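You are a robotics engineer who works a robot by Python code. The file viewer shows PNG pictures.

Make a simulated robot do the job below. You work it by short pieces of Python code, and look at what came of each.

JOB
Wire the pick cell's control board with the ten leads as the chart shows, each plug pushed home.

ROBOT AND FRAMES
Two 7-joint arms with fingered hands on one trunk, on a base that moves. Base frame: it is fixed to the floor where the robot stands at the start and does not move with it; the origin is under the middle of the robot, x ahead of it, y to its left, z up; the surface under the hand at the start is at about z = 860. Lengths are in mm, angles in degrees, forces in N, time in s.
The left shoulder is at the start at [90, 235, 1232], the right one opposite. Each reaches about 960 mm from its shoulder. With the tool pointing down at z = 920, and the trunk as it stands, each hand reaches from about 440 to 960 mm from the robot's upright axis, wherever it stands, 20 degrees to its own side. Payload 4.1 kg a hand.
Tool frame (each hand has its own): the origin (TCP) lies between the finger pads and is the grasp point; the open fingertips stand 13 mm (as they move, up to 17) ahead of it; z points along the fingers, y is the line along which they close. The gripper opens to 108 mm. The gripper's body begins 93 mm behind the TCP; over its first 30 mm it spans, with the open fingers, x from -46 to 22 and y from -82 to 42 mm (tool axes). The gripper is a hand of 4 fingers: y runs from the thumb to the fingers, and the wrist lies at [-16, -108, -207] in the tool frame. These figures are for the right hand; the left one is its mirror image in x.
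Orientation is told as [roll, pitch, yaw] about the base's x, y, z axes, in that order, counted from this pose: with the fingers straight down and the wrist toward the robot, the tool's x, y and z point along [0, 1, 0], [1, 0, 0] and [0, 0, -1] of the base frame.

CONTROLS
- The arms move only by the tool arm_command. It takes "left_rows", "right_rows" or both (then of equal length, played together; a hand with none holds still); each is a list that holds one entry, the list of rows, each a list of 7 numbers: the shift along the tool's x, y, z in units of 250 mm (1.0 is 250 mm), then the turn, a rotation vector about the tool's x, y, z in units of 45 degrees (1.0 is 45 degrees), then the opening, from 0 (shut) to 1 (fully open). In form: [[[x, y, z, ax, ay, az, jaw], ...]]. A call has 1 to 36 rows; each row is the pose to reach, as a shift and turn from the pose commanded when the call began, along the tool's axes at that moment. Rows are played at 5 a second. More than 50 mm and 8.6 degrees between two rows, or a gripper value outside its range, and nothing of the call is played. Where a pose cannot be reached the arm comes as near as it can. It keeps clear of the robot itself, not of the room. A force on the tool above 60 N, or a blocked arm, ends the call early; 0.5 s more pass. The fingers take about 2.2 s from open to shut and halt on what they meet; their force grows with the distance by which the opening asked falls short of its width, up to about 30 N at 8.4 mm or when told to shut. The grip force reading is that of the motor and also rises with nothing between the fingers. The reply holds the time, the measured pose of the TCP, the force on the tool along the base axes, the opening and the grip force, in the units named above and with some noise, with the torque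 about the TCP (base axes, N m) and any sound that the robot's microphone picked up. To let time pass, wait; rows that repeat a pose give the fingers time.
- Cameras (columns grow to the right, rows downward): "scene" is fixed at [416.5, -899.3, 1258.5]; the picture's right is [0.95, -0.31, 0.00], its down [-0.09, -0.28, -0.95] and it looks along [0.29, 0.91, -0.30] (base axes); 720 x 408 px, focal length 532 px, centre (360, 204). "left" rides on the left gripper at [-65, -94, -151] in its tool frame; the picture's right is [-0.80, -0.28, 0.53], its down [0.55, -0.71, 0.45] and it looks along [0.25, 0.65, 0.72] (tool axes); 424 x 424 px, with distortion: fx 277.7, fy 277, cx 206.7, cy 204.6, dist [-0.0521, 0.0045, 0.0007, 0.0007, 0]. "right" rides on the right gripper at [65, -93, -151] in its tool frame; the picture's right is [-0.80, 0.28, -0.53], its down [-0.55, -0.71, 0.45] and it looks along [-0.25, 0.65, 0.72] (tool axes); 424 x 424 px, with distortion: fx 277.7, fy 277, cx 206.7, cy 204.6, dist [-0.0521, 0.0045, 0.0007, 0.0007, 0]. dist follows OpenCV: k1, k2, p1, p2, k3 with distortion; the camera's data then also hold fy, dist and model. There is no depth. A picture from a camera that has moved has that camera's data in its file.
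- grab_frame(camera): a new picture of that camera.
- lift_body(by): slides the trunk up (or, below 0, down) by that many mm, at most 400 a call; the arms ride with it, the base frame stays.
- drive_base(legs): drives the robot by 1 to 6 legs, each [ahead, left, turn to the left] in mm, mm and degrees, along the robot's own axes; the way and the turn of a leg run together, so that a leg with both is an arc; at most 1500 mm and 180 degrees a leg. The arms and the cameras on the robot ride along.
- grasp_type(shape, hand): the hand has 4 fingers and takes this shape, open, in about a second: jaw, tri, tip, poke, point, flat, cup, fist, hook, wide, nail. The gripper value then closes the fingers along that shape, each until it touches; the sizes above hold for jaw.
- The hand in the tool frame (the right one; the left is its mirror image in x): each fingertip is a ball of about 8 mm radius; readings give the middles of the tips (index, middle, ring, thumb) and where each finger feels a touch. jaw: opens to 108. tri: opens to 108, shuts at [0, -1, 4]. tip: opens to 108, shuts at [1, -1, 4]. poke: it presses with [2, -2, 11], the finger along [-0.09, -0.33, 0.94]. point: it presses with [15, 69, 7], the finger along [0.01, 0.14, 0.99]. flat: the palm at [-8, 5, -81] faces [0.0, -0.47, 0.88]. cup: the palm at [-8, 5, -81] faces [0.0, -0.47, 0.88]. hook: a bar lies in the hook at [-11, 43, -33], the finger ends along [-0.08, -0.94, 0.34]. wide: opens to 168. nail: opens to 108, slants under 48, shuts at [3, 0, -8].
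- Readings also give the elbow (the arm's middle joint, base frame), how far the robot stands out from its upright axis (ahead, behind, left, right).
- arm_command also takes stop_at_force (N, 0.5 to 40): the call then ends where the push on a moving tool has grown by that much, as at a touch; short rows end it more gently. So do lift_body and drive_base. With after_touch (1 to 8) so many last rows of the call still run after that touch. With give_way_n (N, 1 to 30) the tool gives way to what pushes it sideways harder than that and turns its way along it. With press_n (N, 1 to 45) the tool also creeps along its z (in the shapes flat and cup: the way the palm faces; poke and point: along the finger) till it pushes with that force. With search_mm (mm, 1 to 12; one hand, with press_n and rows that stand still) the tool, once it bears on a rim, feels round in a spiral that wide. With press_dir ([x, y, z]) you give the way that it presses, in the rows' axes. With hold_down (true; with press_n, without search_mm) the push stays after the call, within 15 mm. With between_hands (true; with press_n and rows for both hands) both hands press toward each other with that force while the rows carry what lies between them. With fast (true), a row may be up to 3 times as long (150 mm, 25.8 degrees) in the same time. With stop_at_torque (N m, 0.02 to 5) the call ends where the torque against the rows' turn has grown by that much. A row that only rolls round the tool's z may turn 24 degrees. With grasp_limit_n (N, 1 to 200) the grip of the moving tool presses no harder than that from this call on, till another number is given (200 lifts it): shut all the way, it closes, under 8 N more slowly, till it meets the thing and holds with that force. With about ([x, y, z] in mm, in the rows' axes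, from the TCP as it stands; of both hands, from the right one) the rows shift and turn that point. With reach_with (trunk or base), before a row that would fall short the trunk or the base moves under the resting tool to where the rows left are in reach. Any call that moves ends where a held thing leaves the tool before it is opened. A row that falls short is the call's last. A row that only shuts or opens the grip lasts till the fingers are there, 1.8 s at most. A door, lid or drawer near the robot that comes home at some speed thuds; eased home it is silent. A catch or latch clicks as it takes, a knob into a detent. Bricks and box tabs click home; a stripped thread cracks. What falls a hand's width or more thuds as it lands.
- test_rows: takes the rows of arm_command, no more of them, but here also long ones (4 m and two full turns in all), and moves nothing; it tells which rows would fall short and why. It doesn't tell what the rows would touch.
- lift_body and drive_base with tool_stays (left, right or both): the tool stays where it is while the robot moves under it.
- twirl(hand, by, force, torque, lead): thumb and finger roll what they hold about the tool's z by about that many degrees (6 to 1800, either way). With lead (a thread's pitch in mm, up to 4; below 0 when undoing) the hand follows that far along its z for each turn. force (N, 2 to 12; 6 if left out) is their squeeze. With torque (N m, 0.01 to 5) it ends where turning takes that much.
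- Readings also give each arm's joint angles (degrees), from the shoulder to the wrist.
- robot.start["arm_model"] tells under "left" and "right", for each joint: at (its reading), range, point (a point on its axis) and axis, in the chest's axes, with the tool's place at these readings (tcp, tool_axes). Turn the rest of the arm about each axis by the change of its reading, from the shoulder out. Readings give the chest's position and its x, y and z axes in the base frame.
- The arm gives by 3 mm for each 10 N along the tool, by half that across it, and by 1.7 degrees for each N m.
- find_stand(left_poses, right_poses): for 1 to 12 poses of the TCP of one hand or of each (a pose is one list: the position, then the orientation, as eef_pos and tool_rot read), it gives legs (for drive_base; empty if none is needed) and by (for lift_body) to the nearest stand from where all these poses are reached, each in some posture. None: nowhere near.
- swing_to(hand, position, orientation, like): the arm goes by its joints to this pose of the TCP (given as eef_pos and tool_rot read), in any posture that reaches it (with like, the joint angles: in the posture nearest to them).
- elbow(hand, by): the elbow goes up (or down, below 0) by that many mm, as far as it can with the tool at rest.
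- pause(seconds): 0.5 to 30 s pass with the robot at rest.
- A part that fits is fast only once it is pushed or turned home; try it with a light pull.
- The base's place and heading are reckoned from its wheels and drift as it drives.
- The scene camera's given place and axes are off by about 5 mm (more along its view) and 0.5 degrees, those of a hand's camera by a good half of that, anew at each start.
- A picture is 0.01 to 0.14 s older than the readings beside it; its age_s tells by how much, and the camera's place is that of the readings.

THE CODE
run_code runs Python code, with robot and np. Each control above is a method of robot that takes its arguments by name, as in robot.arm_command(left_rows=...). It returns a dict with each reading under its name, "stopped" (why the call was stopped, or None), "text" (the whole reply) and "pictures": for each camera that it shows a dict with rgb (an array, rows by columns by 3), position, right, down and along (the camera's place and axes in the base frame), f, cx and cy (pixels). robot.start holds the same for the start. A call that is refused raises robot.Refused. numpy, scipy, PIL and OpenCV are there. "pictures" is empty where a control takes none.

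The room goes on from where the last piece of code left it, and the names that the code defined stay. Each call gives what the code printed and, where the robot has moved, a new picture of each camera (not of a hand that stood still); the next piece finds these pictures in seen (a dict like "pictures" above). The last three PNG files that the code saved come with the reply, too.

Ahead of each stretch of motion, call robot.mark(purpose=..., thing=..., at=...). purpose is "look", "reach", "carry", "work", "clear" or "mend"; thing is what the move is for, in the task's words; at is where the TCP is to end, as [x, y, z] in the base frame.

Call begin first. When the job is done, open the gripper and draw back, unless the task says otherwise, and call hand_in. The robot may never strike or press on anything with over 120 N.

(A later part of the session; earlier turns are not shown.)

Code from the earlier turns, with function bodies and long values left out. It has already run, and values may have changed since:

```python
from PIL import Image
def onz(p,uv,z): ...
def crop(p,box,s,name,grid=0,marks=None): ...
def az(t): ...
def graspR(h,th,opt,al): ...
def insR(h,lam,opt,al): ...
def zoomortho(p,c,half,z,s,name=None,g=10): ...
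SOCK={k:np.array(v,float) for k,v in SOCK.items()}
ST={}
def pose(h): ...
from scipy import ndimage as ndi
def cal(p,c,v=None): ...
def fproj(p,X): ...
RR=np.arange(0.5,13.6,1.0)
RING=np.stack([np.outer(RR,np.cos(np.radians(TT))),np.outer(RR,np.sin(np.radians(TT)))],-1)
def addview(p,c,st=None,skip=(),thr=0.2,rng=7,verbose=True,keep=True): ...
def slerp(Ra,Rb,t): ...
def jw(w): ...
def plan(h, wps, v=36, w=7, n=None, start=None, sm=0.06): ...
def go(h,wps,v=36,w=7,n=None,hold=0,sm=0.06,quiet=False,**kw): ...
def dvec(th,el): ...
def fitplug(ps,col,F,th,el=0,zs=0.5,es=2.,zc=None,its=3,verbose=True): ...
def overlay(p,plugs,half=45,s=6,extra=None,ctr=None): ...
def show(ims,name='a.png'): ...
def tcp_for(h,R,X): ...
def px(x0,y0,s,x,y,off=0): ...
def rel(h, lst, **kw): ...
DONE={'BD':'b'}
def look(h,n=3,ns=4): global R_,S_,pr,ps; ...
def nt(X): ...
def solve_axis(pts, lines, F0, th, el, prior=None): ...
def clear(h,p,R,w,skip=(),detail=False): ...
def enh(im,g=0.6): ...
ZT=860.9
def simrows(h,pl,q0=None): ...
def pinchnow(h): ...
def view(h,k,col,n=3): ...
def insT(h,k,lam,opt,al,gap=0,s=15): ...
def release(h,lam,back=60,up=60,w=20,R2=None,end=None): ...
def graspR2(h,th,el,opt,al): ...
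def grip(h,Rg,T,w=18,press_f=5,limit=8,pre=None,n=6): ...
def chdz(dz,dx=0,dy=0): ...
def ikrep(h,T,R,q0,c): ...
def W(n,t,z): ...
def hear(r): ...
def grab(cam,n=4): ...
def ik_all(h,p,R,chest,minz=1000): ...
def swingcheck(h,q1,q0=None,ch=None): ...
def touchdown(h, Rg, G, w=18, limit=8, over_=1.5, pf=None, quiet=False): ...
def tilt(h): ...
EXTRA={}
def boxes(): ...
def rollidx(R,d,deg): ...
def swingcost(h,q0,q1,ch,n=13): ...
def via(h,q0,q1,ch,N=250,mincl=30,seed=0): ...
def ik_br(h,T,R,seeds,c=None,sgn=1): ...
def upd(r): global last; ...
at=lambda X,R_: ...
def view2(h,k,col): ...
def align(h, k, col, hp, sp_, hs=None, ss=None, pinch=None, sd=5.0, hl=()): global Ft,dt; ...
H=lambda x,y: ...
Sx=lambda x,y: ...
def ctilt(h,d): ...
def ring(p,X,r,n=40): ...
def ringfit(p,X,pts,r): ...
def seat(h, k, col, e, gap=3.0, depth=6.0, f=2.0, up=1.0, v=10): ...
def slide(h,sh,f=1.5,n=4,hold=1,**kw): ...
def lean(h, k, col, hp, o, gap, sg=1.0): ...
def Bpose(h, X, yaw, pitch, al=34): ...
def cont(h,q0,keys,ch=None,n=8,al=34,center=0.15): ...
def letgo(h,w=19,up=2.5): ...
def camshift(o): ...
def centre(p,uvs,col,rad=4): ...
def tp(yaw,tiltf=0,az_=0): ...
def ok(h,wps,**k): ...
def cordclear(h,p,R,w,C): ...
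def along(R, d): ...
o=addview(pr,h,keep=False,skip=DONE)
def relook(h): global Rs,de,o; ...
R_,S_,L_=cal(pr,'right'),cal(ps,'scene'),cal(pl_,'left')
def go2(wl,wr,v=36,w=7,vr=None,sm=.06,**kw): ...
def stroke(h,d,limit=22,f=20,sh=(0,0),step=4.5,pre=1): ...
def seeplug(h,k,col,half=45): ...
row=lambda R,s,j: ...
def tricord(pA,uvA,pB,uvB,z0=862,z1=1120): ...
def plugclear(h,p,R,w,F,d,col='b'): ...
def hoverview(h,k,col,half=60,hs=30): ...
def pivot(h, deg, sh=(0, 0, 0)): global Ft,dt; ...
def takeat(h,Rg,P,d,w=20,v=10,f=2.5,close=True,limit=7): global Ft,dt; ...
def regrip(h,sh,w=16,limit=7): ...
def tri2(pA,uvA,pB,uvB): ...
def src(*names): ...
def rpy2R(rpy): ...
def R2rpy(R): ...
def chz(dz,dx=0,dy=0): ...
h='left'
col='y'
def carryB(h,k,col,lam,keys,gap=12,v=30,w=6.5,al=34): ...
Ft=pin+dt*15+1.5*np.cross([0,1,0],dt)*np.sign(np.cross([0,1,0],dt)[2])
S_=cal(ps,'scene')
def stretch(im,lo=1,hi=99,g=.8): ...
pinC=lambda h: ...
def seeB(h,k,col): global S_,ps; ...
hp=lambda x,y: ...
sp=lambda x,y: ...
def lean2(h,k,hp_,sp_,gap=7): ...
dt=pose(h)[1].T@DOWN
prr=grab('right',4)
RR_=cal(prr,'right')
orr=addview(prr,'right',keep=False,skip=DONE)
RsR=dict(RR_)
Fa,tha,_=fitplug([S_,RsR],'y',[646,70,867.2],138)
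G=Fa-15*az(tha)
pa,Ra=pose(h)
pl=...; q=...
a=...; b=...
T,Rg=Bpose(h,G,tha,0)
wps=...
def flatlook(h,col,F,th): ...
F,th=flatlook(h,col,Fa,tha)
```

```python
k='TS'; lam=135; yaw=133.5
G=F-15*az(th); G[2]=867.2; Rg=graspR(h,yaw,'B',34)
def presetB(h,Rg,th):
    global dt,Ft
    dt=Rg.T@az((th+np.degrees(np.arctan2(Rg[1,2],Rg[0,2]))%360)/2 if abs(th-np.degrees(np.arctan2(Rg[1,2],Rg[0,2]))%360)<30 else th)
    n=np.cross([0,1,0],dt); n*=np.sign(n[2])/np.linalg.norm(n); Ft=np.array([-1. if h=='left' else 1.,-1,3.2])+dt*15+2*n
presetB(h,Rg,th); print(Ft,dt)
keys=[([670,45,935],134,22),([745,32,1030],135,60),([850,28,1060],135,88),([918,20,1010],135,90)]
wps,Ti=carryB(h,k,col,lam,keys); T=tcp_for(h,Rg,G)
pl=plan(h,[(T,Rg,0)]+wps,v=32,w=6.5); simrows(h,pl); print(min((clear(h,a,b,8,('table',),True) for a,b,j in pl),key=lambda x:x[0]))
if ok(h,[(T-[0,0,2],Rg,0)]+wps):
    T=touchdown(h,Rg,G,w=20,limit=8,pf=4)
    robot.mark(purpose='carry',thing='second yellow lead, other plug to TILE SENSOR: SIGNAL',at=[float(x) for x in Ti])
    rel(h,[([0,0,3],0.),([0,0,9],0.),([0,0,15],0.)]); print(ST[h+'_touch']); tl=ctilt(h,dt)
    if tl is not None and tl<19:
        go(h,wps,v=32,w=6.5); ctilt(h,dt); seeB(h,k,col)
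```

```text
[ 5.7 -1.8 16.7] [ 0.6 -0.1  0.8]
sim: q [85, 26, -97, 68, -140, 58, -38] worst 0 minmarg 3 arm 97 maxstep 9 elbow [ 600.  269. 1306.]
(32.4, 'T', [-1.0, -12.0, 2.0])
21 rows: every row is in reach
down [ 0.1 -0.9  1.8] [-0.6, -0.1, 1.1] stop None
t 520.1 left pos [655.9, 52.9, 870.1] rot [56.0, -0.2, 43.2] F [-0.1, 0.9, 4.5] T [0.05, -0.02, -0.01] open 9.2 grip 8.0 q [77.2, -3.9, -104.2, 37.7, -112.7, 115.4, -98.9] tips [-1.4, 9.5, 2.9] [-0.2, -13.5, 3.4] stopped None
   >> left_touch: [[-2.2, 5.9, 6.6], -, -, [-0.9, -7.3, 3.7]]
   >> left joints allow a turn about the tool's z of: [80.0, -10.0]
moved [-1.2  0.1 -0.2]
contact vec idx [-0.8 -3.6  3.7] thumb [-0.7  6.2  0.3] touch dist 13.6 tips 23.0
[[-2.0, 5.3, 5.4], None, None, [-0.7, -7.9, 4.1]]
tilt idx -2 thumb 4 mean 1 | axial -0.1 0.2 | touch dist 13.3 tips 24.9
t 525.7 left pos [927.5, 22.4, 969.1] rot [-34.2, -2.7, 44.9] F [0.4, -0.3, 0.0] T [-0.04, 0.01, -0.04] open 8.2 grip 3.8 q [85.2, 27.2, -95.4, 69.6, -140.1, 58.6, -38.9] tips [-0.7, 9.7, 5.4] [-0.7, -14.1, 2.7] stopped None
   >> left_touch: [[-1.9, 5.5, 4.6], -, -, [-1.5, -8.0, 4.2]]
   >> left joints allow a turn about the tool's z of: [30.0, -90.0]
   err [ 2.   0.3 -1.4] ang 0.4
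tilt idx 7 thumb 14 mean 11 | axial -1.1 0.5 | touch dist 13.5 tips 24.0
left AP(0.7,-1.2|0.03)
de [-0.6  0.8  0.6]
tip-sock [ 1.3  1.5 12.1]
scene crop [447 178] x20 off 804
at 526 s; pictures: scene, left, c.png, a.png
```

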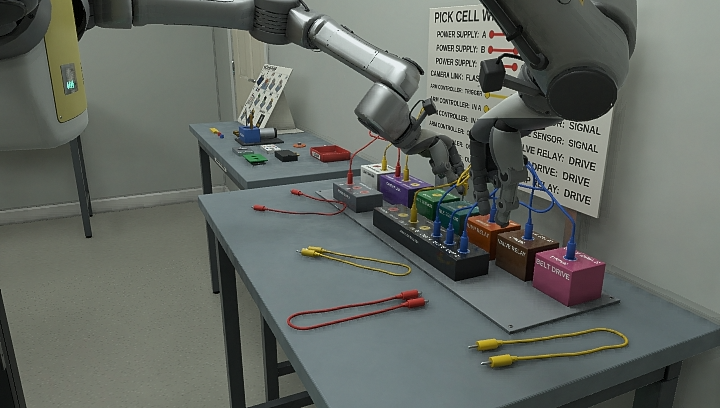

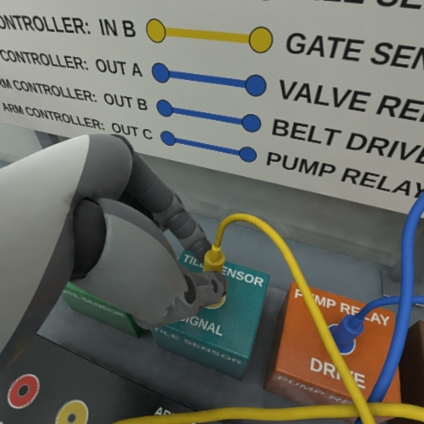

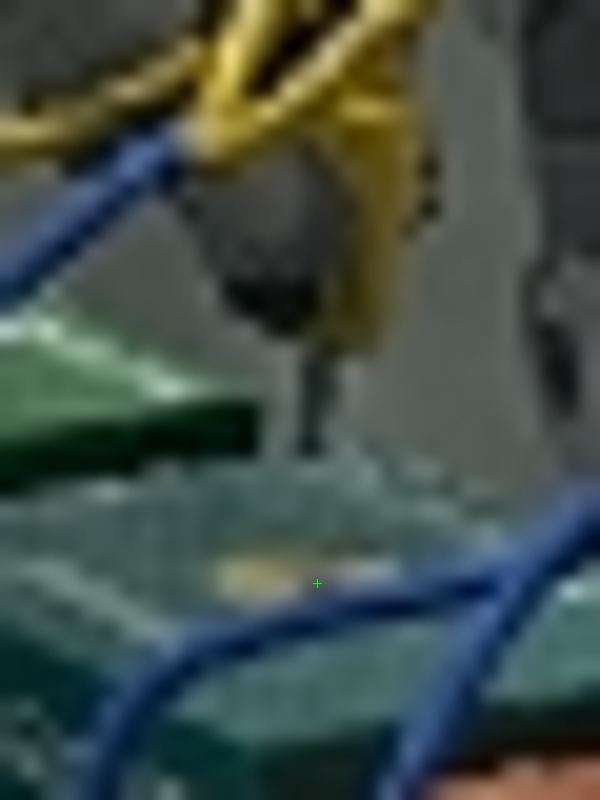

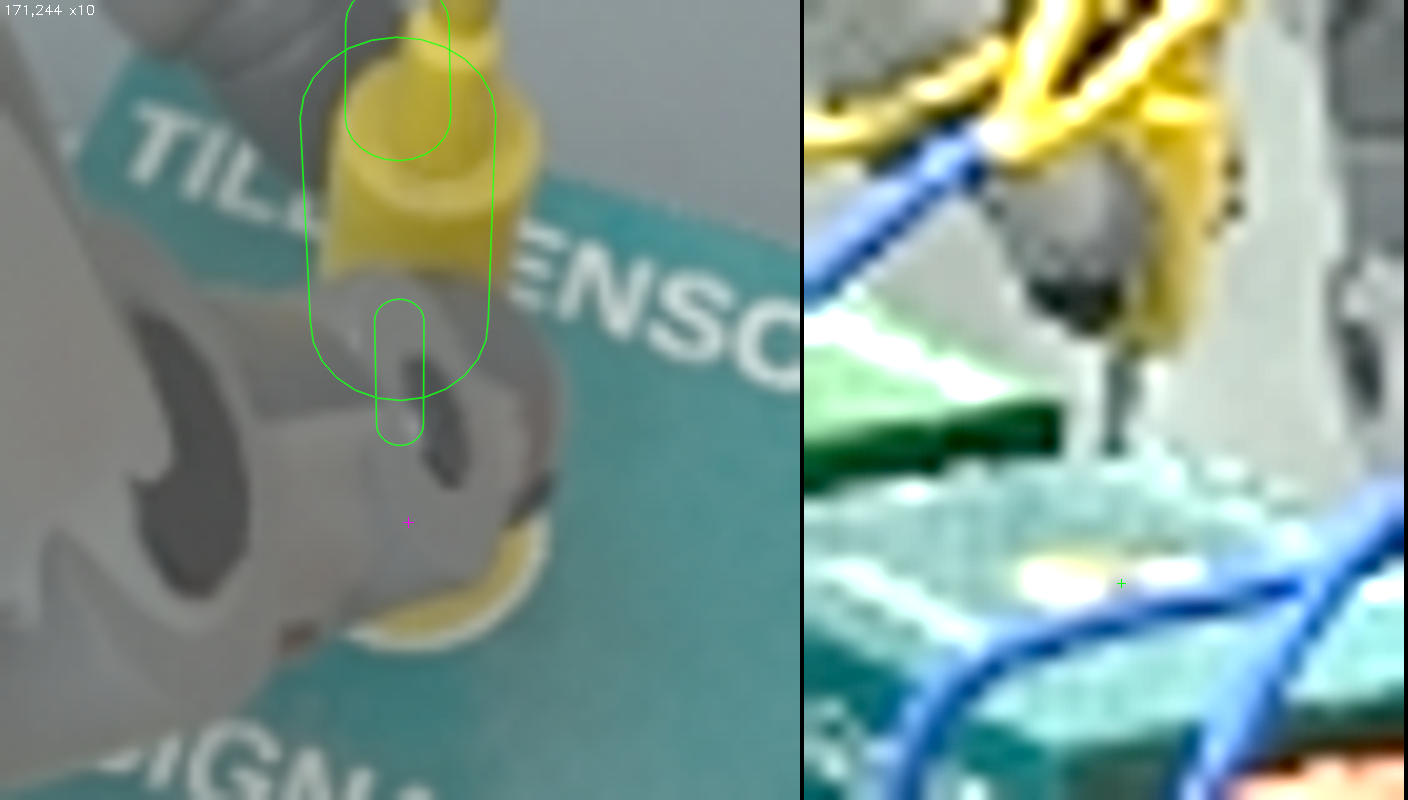

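```python
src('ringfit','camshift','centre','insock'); print(RING,RR if np.size(RR)<10 else type(RR))
```

```text
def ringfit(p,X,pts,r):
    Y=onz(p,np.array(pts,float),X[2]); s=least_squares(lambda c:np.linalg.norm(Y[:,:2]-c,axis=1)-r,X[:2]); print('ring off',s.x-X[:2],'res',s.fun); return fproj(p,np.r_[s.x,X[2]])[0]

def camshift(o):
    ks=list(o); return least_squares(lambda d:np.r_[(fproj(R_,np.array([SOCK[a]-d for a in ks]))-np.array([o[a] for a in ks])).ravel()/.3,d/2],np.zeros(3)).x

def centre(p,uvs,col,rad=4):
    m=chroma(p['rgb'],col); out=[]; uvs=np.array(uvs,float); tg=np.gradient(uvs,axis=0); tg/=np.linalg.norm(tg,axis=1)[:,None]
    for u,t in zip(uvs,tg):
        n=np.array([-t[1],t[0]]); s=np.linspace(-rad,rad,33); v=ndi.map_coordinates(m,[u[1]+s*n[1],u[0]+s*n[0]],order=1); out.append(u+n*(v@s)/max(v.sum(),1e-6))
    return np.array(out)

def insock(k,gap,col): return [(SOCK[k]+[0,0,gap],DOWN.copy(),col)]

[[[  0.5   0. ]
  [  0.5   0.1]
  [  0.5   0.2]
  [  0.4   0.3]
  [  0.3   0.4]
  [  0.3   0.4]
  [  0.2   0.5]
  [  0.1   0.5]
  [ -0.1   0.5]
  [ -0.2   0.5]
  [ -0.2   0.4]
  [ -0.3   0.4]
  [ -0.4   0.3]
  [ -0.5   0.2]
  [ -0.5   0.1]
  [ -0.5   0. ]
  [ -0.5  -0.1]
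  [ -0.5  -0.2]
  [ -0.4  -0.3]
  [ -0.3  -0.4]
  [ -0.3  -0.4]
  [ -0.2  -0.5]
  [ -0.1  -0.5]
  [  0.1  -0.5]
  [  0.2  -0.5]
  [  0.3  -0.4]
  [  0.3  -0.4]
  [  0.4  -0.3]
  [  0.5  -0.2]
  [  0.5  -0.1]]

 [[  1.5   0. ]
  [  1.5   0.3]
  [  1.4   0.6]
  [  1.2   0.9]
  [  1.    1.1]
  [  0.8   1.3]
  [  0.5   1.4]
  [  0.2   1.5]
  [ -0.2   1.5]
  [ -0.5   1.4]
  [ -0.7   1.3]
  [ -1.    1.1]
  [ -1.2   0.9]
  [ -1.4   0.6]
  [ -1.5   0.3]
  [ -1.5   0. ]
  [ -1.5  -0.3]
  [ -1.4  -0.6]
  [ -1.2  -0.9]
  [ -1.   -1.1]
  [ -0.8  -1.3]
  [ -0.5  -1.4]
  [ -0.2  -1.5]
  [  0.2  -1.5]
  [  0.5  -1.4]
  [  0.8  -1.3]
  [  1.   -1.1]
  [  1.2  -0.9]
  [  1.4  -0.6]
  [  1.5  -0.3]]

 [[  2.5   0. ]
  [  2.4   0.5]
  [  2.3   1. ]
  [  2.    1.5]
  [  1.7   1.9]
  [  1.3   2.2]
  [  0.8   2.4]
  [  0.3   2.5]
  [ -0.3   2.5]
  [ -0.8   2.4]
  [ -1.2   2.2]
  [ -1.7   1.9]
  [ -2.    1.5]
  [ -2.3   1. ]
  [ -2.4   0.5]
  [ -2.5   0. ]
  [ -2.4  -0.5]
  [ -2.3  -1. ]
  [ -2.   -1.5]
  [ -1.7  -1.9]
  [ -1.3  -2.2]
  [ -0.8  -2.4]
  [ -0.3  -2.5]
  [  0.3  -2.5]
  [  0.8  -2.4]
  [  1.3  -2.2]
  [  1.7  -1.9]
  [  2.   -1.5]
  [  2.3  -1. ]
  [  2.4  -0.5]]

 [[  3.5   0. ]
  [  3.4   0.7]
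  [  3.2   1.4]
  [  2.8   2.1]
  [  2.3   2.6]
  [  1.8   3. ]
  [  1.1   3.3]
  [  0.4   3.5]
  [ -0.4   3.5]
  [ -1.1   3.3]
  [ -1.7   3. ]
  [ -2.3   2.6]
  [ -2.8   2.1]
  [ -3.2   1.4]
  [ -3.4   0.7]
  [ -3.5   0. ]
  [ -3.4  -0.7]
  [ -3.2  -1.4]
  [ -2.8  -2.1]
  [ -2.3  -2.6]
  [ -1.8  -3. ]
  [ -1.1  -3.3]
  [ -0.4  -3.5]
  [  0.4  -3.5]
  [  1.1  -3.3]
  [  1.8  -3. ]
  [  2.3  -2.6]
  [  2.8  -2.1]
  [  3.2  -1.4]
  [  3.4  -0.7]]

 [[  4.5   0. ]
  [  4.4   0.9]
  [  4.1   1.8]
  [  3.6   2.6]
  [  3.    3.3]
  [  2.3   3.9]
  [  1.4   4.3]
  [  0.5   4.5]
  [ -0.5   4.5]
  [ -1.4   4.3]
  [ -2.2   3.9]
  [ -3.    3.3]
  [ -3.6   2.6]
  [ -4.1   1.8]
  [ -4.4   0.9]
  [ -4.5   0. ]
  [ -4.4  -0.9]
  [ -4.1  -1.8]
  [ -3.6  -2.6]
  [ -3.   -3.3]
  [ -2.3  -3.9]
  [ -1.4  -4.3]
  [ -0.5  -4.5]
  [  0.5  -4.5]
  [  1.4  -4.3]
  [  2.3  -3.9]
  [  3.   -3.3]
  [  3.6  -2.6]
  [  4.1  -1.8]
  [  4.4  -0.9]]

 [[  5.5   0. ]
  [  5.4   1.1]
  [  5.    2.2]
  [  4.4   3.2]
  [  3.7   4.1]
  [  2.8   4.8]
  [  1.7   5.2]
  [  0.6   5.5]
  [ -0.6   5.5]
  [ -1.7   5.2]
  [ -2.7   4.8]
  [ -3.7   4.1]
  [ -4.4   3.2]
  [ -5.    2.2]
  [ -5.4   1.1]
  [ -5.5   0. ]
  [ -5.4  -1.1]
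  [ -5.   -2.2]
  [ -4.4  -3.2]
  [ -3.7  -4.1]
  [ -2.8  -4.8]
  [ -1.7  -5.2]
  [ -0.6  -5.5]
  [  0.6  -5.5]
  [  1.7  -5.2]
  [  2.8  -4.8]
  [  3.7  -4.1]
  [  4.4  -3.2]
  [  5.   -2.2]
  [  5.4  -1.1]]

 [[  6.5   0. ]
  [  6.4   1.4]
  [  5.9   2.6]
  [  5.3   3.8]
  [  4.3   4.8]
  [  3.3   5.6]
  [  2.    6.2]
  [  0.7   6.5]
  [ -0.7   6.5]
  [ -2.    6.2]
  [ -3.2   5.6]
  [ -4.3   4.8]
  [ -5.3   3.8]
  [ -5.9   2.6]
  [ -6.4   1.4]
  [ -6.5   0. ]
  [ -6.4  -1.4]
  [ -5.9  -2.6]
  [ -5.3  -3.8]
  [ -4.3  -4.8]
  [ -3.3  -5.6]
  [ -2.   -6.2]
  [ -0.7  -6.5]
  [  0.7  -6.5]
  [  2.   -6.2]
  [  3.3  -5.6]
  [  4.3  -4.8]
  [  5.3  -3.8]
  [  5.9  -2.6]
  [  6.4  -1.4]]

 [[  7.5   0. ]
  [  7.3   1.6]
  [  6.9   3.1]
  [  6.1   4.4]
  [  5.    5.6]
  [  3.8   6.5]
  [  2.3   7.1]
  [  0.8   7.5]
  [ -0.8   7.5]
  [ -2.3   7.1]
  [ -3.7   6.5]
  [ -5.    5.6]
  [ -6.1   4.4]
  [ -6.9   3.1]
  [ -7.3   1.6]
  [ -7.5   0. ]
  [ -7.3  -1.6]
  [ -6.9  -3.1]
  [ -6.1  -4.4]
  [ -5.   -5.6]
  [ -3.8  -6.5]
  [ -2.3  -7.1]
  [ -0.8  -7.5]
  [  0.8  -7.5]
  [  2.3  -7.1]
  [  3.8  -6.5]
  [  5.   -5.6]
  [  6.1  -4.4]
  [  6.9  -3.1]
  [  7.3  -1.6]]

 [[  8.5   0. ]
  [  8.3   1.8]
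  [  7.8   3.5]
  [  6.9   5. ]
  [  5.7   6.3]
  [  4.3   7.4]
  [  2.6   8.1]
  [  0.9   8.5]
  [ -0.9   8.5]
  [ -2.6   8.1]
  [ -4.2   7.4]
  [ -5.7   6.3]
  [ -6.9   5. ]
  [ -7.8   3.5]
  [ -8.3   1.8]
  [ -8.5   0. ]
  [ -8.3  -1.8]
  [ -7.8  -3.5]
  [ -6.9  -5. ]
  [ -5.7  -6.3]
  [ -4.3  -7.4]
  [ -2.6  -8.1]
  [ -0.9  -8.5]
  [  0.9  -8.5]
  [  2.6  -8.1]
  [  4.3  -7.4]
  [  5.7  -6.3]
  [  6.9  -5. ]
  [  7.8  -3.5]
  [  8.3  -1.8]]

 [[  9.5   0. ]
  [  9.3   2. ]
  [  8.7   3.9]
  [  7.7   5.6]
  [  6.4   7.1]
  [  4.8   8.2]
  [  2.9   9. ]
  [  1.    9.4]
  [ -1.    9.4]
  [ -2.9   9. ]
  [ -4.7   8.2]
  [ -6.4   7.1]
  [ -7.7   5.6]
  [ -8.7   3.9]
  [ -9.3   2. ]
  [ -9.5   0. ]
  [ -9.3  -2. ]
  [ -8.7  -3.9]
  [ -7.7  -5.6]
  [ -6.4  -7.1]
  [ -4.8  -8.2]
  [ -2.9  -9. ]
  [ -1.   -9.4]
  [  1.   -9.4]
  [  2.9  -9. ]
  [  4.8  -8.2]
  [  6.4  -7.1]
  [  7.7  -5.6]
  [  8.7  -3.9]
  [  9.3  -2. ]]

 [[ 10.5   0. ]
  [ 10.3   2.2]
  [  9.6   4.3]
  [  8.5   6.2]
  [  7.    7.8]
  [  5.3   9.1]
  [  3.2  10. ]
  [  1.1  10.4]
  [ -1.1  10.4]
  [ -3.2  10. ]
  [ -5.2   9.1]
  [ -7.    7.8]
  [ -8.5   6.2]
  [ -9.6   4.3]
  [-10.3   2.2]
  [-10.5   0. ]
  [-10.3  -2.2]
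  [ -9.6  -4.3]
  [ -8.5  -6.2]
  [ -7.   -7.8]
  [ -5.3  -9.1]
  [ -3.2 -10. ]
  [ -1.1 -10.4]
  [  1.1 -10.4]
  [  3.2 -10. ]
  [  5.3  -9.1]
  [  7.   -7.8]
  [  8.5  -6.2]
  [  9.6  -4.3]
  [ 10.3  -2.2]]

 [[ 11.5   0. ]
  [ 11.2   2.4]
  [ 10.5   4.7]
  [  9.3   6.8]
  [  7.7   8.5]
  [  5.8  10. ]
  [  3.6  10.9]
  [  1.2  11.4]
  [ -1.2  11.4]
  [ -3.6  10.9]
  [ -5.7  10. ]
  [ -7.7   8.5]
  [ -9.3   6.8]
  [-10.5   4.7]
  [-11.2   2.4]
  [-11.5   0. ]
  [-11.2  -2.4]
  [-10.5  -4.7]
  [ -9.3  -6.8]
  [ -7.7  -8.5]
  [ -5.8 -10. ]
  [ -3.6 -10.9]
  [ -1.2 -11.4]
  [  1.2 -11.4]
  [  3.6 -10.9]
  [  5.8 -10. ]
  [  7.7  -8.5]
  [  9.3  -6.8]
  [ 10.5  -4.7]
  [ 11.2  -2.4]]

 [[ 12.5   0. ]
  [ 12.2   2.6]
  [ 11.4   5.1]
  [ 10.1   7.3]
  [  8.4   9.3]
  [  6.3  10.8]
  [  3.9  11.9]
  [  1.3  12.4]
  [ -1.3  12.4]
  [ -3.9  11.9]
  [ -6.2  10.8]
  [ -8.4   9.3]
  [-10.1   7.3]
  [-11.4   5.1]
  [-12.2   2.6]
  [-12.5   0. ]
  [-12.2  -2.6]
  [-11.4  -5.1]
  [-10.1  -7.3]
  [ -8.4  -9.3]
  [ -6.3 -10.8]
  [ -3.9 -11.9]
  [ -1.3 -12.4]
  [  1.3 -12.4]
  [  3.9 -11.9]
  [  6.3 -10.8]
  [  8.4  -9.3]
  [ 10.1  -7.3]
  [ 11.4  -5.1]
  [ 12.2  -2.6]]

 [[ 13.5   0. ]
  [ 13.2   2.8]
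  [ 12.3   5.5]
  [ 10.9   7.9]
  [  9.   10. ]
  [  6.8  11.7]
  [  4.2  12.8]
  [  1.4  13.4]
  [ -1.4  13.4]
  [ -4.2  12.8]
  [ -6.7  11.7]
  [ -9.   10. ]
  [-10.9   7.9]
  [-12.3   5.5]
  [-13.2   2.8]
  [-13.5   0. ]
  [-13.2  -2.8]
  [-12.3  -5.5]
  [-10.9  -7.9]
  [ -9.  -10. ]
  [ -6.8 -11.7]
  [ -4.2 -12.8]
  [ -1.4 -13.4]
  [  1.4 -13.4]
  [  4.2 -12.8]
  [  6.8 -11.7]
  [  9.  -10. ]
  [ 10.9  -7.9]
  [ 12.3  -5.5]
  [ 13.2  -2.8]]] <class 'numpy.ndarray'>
at 526 s; pictures: none, as the robot has not moved
```

```python
g=R_['rgb'].astype(float).sum(2); X0=onz(R_,np.array([o['AP']]),SOCK['AP'][2])[0]; rr=np.arange(8,15,.25)
prof=[np.mean(ndi.map_coordinates(g,fproj(R_,np.array([X0+r*az(a) for a in range(0,360,15)]))[:,::-1].T,order=1)) for r in rr]; RRING=rr[1:-1][np.argmin(np.array(prof[2:])-prof[:-2])]; print('ring r',RRING)
hp=lambda x,y:px(171,244,10,x,y); sp=lambda x,y:px(447,178,20,x,y,804)
uvs=ringfit(R_,SOCK[k],[hp(350,640),hp(410,653),hp(470,643),hp(520,608),hp(546,560),hp(551,525)],RRING)
e=align(h,k,col,[(-25,hp(438,131),.5),(-35,hp(458,22),1.2)],[(14.7,sp(1108,478),.6),(0,sp(1125,340),.5),(-25,sp(1160,103),.6)],hs=[(SOCK[a],o[a]) for a in o]+[(SOCK[k],uvs)],ss=sp(1116,580),sd=8)
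print(Ft,dt)
```

```text
ring r 10.75
ring off [ 0.7 -1.1] res [ 0.  -0.1  0.   0.  -0.  -0. ]
e [  1.9  -4.2 -10.8] sd [1.2 1.7 0.7] dir [ -7.8   7.7 -99.4] delta [-0.7  1.1  0. ] maxres 2.1
[ 6.8 -2.6 17.3] [ 0.7 -0.   0.8]
at 526 s; pictures: none, as the robot has not moved
```

```python
robot.mark(purpose='work',thing='second yellow lead, plug into TILE SENSOR: SIGNAL',at=[float(x) for x in pose(h)[0]+e-[0,0,14.7]])
seat(h,k,col,e,gap=3,depth=12,f=2); seeB(h,k,col)
```

```text
t 528.5 left pos [926.5, 20.3, 956.8] rot [-40.8, -2.9, 45.0] F [0.4, 0.3, 0.4] T [0.01, -0.03, 0.02] open 7.4 grip 4.1 q [82.4, 27.7, -95.3, 72.7, -149.5, 57.5, -29.2] tips [-2.5, 5.7, 2.8] [-0.9, -9.8, 2.4] stopped stopped in row 4 (left hand): the force on the tool changed by as much as was asked; the commanded pose now lies on the row's line, as far along as the tool got
   >> left joints allow a turn about the tool's z of: [20.0, -120.0]
   >> stopped in row 4 (left hand): the force on the tool changed by as much as was asked; the commanded pose now lies on the row's line, as far along as the tool got
tip below surface 1.0 lateral [-0.2 -0.5]
no touch pair None
left 
de [0. 0. 0.]
tip-sock [-0.8 -2.1 -1.7]
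scene crop [447 178] x20 off 804
at 529 s; pictures: scene, left, c.png, a.png
```

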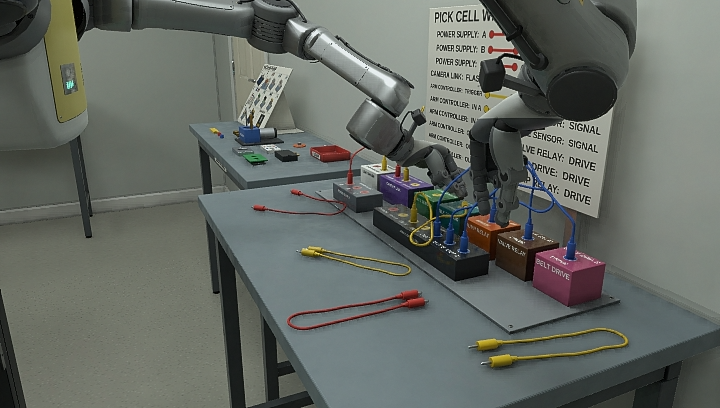

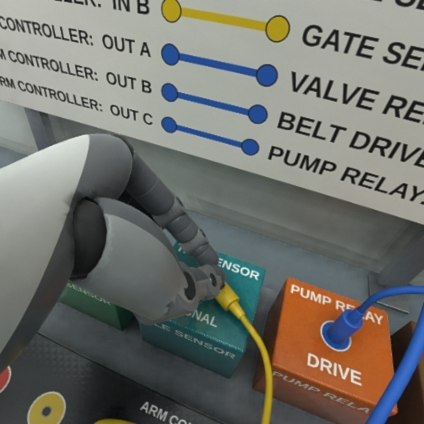

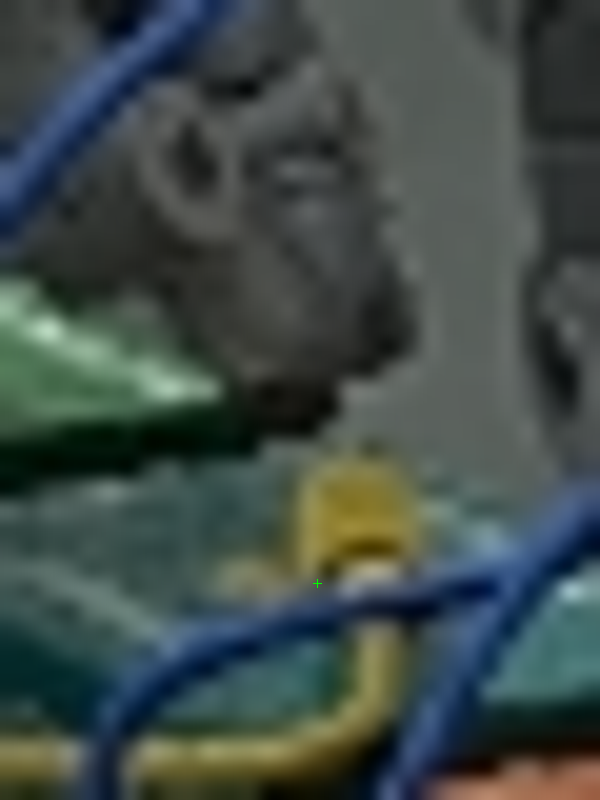

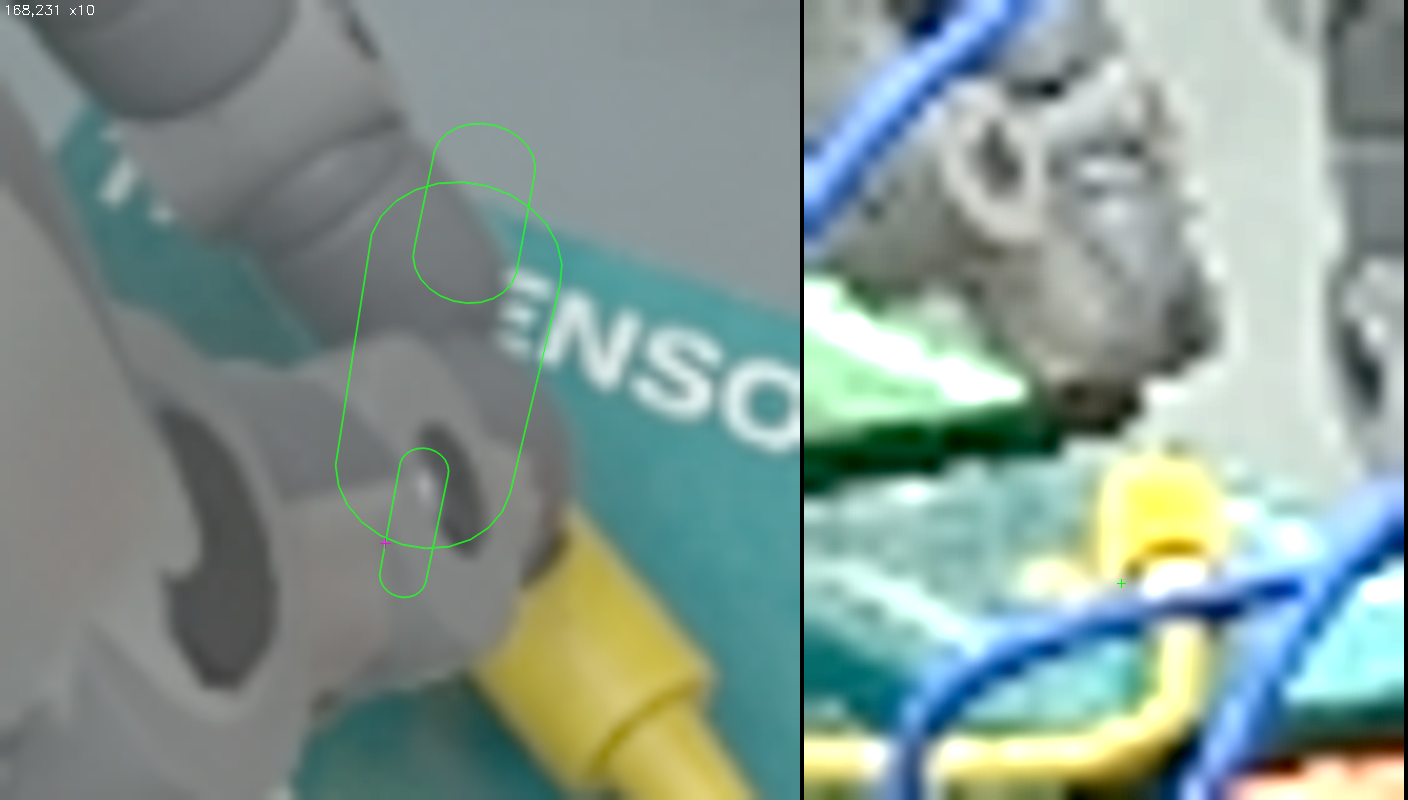

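```python
hp=lambda x,y:px(168,231,10,x,y); sp=lambda x,y:px(447,178,20,x,y,804)
a=enh(crop(R_,(190,260,300,370),8,'c.png',grid=10)); b=enh(crop(S_,(400,160,510,260),8,'c.png',grid=10)); show([a,b])
prr=grab('right',4); RR_=cal(prr,'right'); Image.fromarray(enh(crop(RR_,(200,80,340,220),6,'c.png'))).save('b.png')
```

```text
at 529 s; pictures: a.png, c.png, b.png
```

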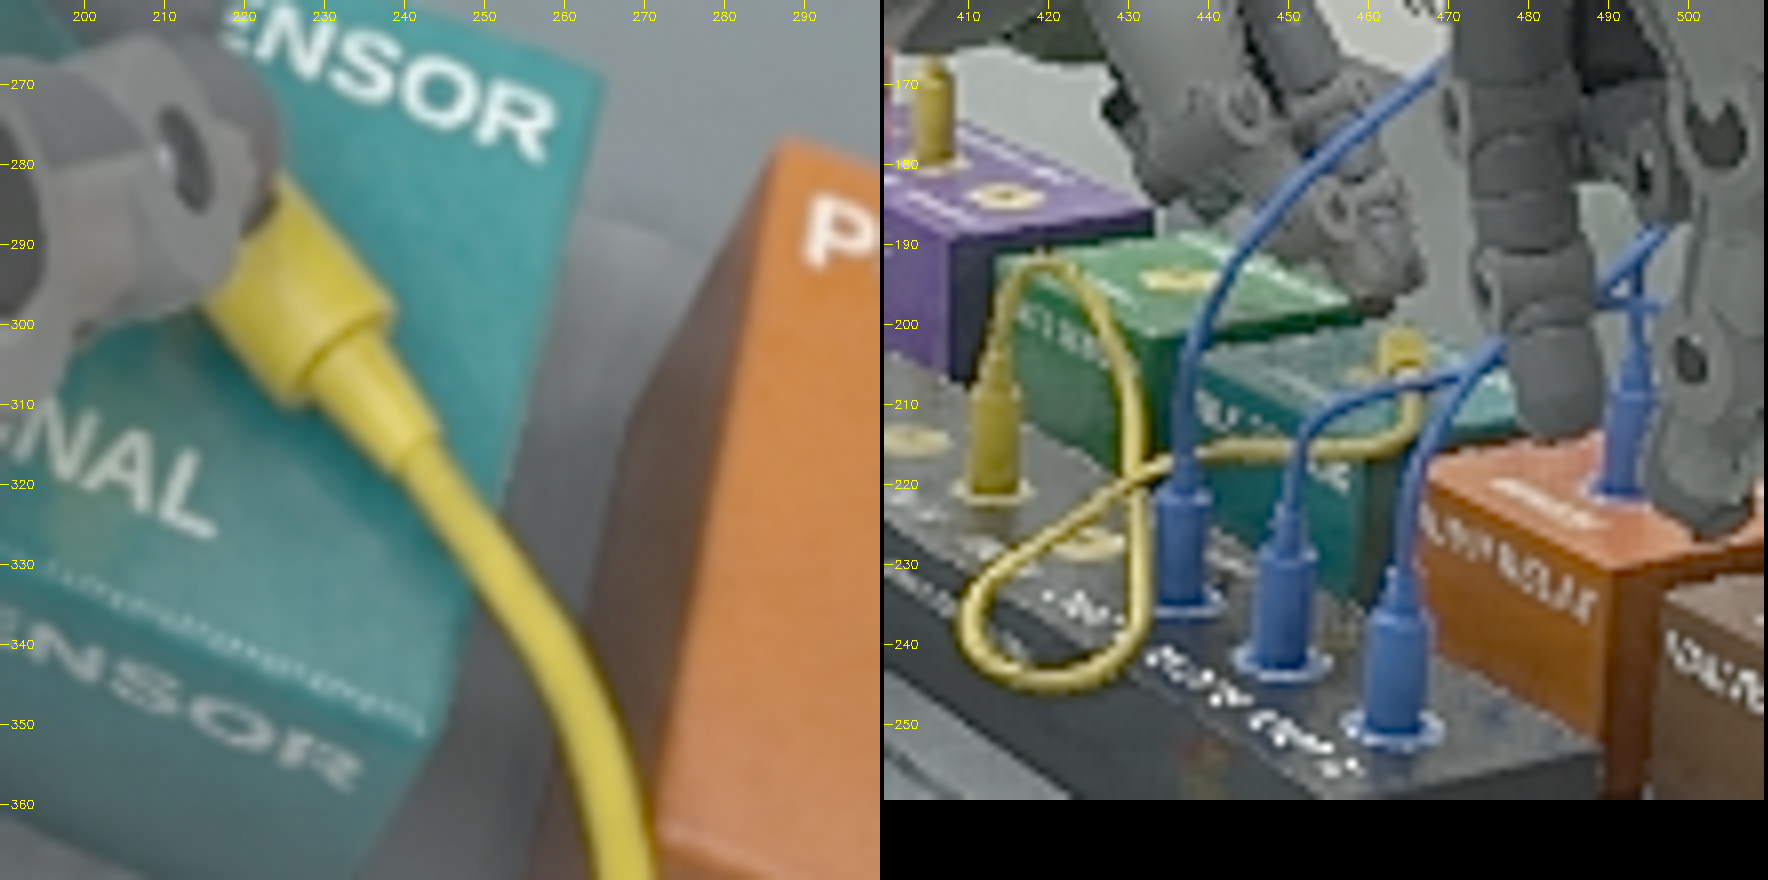

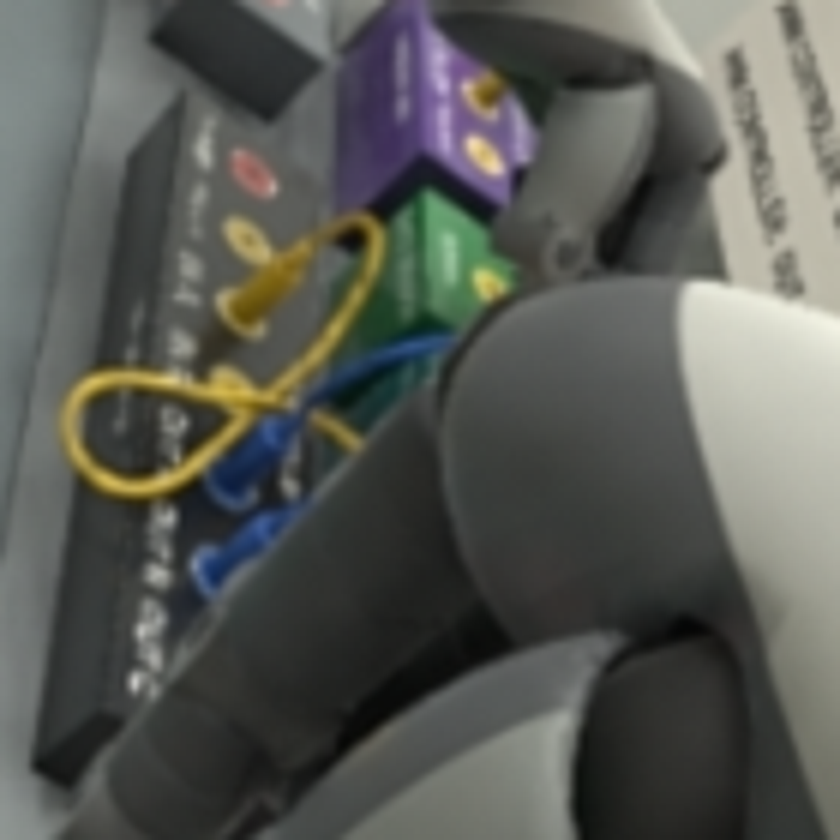

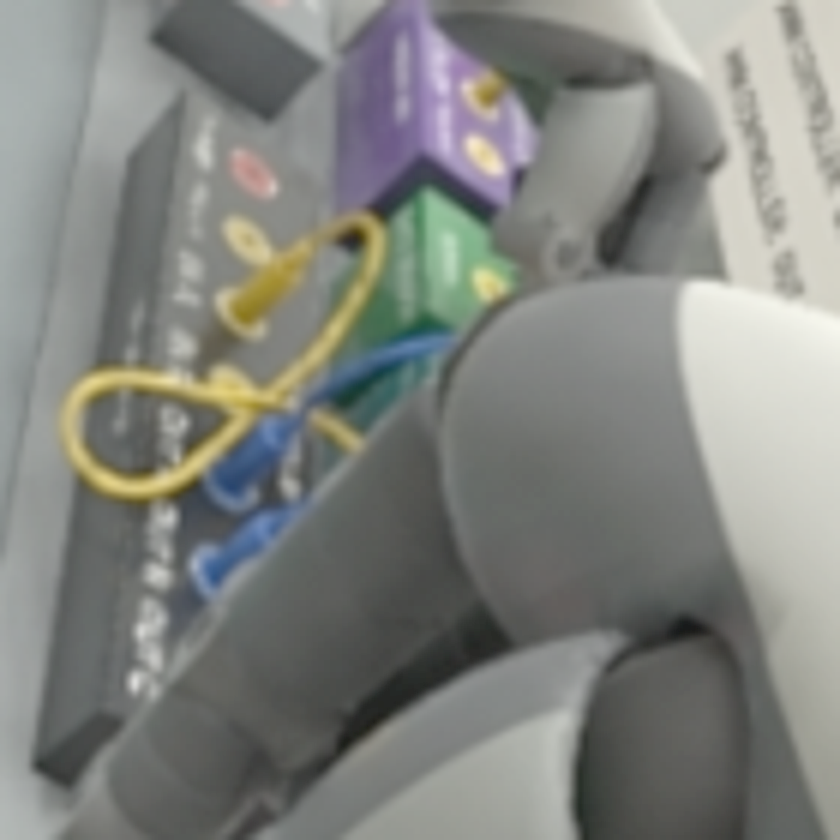

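```python
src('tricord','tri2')
Rs=dict(R_); Rs['position']=R_['position']+[-.7,1.1,0]
hp=lambda x,y:px(190,260,8,x,y); sp=lambda x,y:px(400,160,8,x,y,884)
F,th,el=solve_axis([(Rs,-25,hp(340,352),.6),(Rs,-35,hp(416,452),.8),(S_,-25,sp(1403,368),.8)],[(Rs,hp(245,243),.5)],[932,20,933],65,0,prior=lambda F,d:np.array([((F-12*d)[2]-933)/.7,d[2]/.06]))
d=dvec(th,el); print([ (s,nt(F+s*d).round(1)) for s in (14.7,0,-25,-35,-45,-55)])
for uv in [hp(606,75),hp(430,740),hp(505,470)]: print('edge',nt(onz(Rs,np.array([uv]),926.4)[0]))
Image.fromarray(enh(crop(R_,(150,250,424,424),5,'c.png',grid=20))).save('a.png')
```

```text
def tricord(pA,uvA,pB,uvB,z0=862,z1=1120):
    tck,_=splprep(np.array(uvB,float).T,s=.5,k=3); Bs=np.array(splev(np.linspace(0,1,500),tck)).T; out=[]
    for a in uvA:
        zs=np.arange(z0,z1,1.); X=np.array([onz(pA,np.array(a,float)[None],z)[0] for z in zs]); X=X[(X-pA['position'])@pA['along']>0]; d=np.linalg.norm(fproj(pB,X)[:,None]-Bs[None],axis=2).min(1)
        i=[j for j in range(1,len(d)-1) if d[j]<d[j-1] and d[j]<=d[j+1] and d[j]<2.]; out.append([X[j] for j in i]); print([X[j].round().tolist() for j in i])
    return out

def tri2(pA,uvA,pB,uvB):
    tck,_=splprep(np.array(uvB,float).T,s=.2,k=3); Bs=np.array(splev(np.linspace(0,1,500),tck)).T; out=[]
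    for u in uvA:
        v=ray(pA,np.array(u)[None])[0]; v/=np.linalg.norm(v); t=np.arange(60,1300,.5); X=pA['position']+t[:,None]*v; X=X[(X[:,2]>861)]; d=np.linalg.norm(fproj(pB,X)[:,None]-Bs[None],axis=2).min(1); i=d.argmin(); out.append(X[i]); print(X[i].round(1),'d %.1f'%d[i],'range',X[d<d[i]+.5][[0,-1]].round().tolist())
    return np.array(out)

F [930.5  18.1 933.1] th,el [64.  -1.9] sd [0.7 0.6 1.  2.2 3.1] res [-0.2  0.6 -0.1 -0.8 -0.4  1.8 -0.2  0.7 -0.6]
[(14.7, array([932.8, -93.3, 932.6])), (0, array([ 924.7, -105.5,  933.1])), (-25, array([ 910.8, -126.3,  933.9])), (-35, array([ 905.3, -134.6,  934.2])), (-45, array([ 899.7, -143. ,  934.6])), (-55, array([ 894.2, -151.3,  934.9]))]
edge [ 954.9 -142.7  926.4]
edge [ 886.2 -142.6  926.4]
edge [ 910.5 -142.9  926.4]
at 529 s; pictures: c.png, a.png
```

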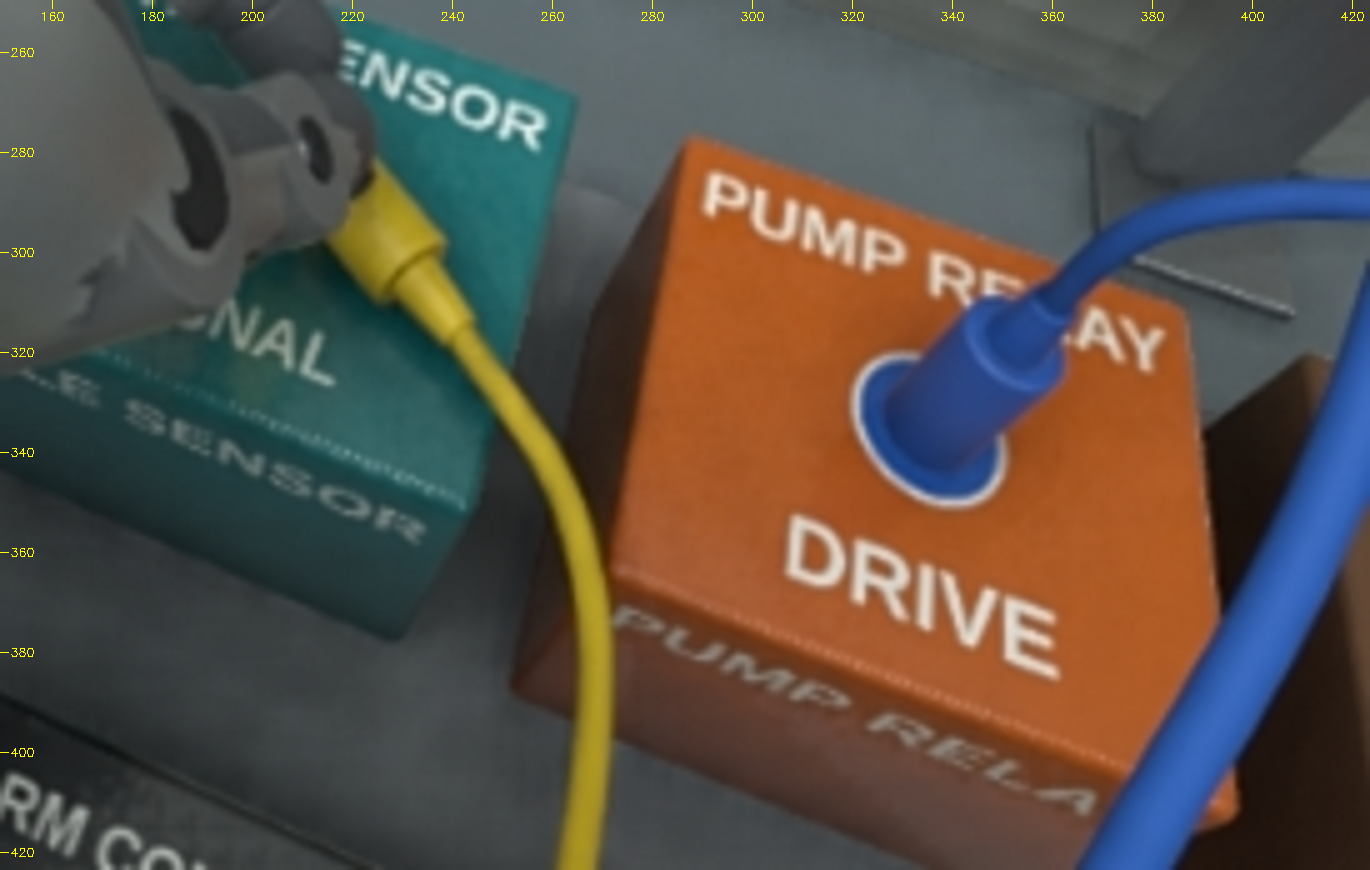

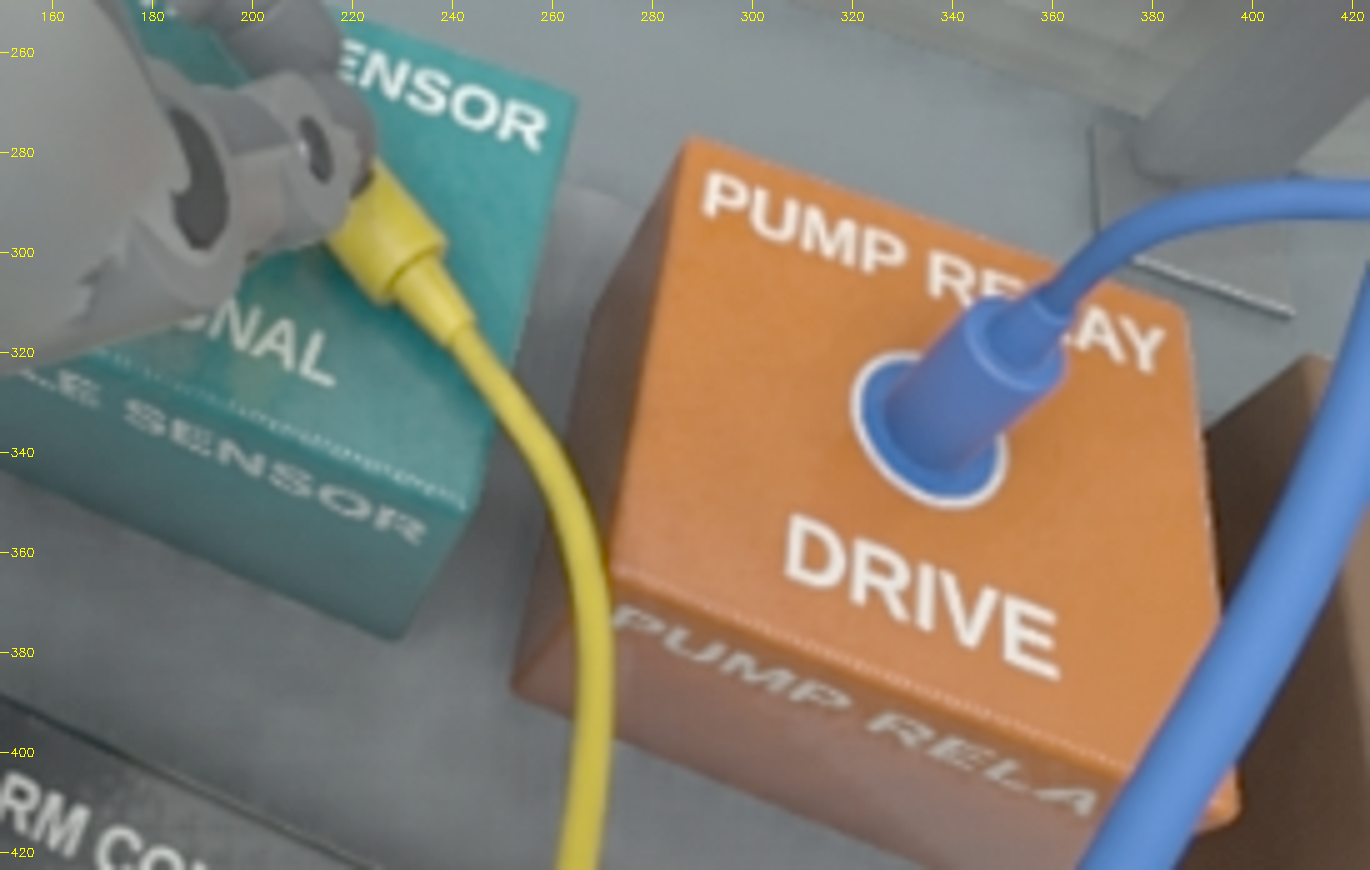

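```python
Fq,thq,elq=F.copy(),th,el; dq=dvec(th,el); P=Fq-34*dq; P[2]=936
ARC=np.array([[833,-62,941],[838,-66,985],[855,-85,1030],[885,-115,1072],[915,-140,1082],[945,-165,1030],[953,-170,960.]])
show([enh(crop(S_,(380,110,600,260),5,'c.png',marks=list(fproj(S_,ARC))))])
for al in (50,55,62):
    Rg=graspR2('right',thq,elq,'A',al); T=tcp_for('right',Rg,P); print(al,R2rpy(Rg),clear('right',T,Rg,14,('T',),True),clear('right',T,Rg,14,('T','P'),True),cordclear('right',T,Rg,14,ARC))
Rg=graspR2('right',thq,elq,'A',55); T=tcp_for('right',Rg,P)
pa,Ra=pose('right')
wr=[(np.array([765,-170,1085]),slerp(Ra,Rg,.5),jw(20)),(np.array([835,-5,1045]),slerp(Ra,Rg,.95),jw(16)),(T+[-8,0,28],Rg,jw(15))]
pl=plan('right',wr+[(T,Rg,jw(15))]); q=simrows('right',pl)
for a,b,j in pl[::2]: print(a.round(),clear('right',a,b,18,('T',),True),cordclear('right',a,b,18,ARC))
for lam in (125,140,155):
    Ri=insR('right',lam,'A',55); Ti=tcp_for('right',Ri,SOCK['TS']+[0,0,34]); 
    pl2=plan('right',[(T+[0,20,110],slerp(Rg,Ri,.5),0),(Ti+[0,0,50],Ri,0),(Ti,Ri,0)],start=(T,Rg,0)); print(lam,clear('right',Ti,Ri,8,(),True)); simrows('right',pl2,q)
```

```text
50 [ 38.1   0.  -26. ] (0.6, 'cordPR', [10.0, 34.0, -74.0]) (0.6, 'cordPR', [10.0, 34.0, -74.0]) (np.float64(-12.2), [-29.0, -30.0, -126.0])
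55 [ 33.1   0.  -26. ] (1.7, 'cordPR', [10.0, 33.0, -85.0]) (1.7, 'cordPR', [10.0, 33.0, -85.0]) (np.float64(-18.4), [-29.0, -30.0, -126.0])
62 [ 26.1   0.  -26. ] (2.0, 'cordPR', [-10.0, 33.0, -85.0]) (2.0, 'cordPR', [-10.0, 33.0, -85.0]) (np.float64(-13.4), [-30.0, -20.0, -120.0])
sim: q [70, 32, -94, 81, 22, -47, 139] worst 0 minmarg 2 arm 83 maxstep 9 elbow [ 573. -341. 1214.]
[ 745. -377. 1064.] (191.5, 'table', [1.0, -18.0, 2.0]) (np.float64(242.5), [-28.0, 29.0, -38.0])
[ 749. -333. 1069.] (194.6, 'cordAOC', [1.0, 22.0, 5.0]) (np.float64(208.5), [-28.0, 29.0, -38.0])
[ 754. -283. 1074.] (155.0, 'cordAOC', [1.0, 22.0, 5.0]) (np.float64(173.2), [-28.0, 29.0, -38.0])
[ 759. -233. 1079.] (123.6, 'cordAOC', [1.0, 22.0, 5.0]) (np.float64(137.1), [7.0, 36.0, -34.0])
[ 765. -183. 1082.] (104.5, 'cordAOC', [1.0, 22.0, 5.0]) (np.float64(105.6), [5.0, 30.0, -20.0])
[ 779. -137. 1077.] (89.4, 'cordAOB', [1.0, 22.0, 5.0]) (np.float64(73.1), [1.0, 22.0, 5.0])
[ 797.  -94. 1067.] (71.5, 'cordAOB', [1.0, 22.0, 5.0]) (np.float64(43.3), [1.0, 22.0, 5.0])
[ 816.  -51. 1056.] (57.1, 'cordAOA', [1.0, 16.0, 2.0]) (np.float64(31.0), [-28.0, 29.0, -38.0])
[ 838.  -15. 1039.] (43.6, 'cordAIA', [1.0, -24.0, 5.0]) (np.float64(22.1), [-28.0, 29.0, -38.0])
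[879. -11. 996.] (21.6, 'cordAOA', [-27.0, -2.0, -41.0]) (np.float64(-3.5), [-30.0, 20.0, -100.0])
[911. -15. 946.] (5.6, 'cordPR', [10.0, 34.0, -74.0]) (np.float64(-21.4), [-30.0, -20.0, -120.0])
125 (25.0, 'T', [1.0, -12.0, 2.0])
sim: q [93, 5, -130, 66, 40, -60, 68] worst 0 minmarg 17 arm 75 maxstep 5 elbow [ 590. -135. 1299.]
140 (15.5, 'cordAIA', [-0.0, -33.0, -93.0])
sim: q [94, 12, -133, 74, 22, -51, 73] worst 0 minmarg 14 arm 75 maxstep 5 elbow [ 599. -178. 1319.]
155 (8.2, 'cordAIA', [-0.0, -33.0, -93.0])
sim: q [93, 19, -132, 75, 2, -40, 77] worst 0 minmarg 15 arm 75 maxstep 4 elbow [ 603. -225. 1321.]
at 529 s; pictures: c.png, a.png
```

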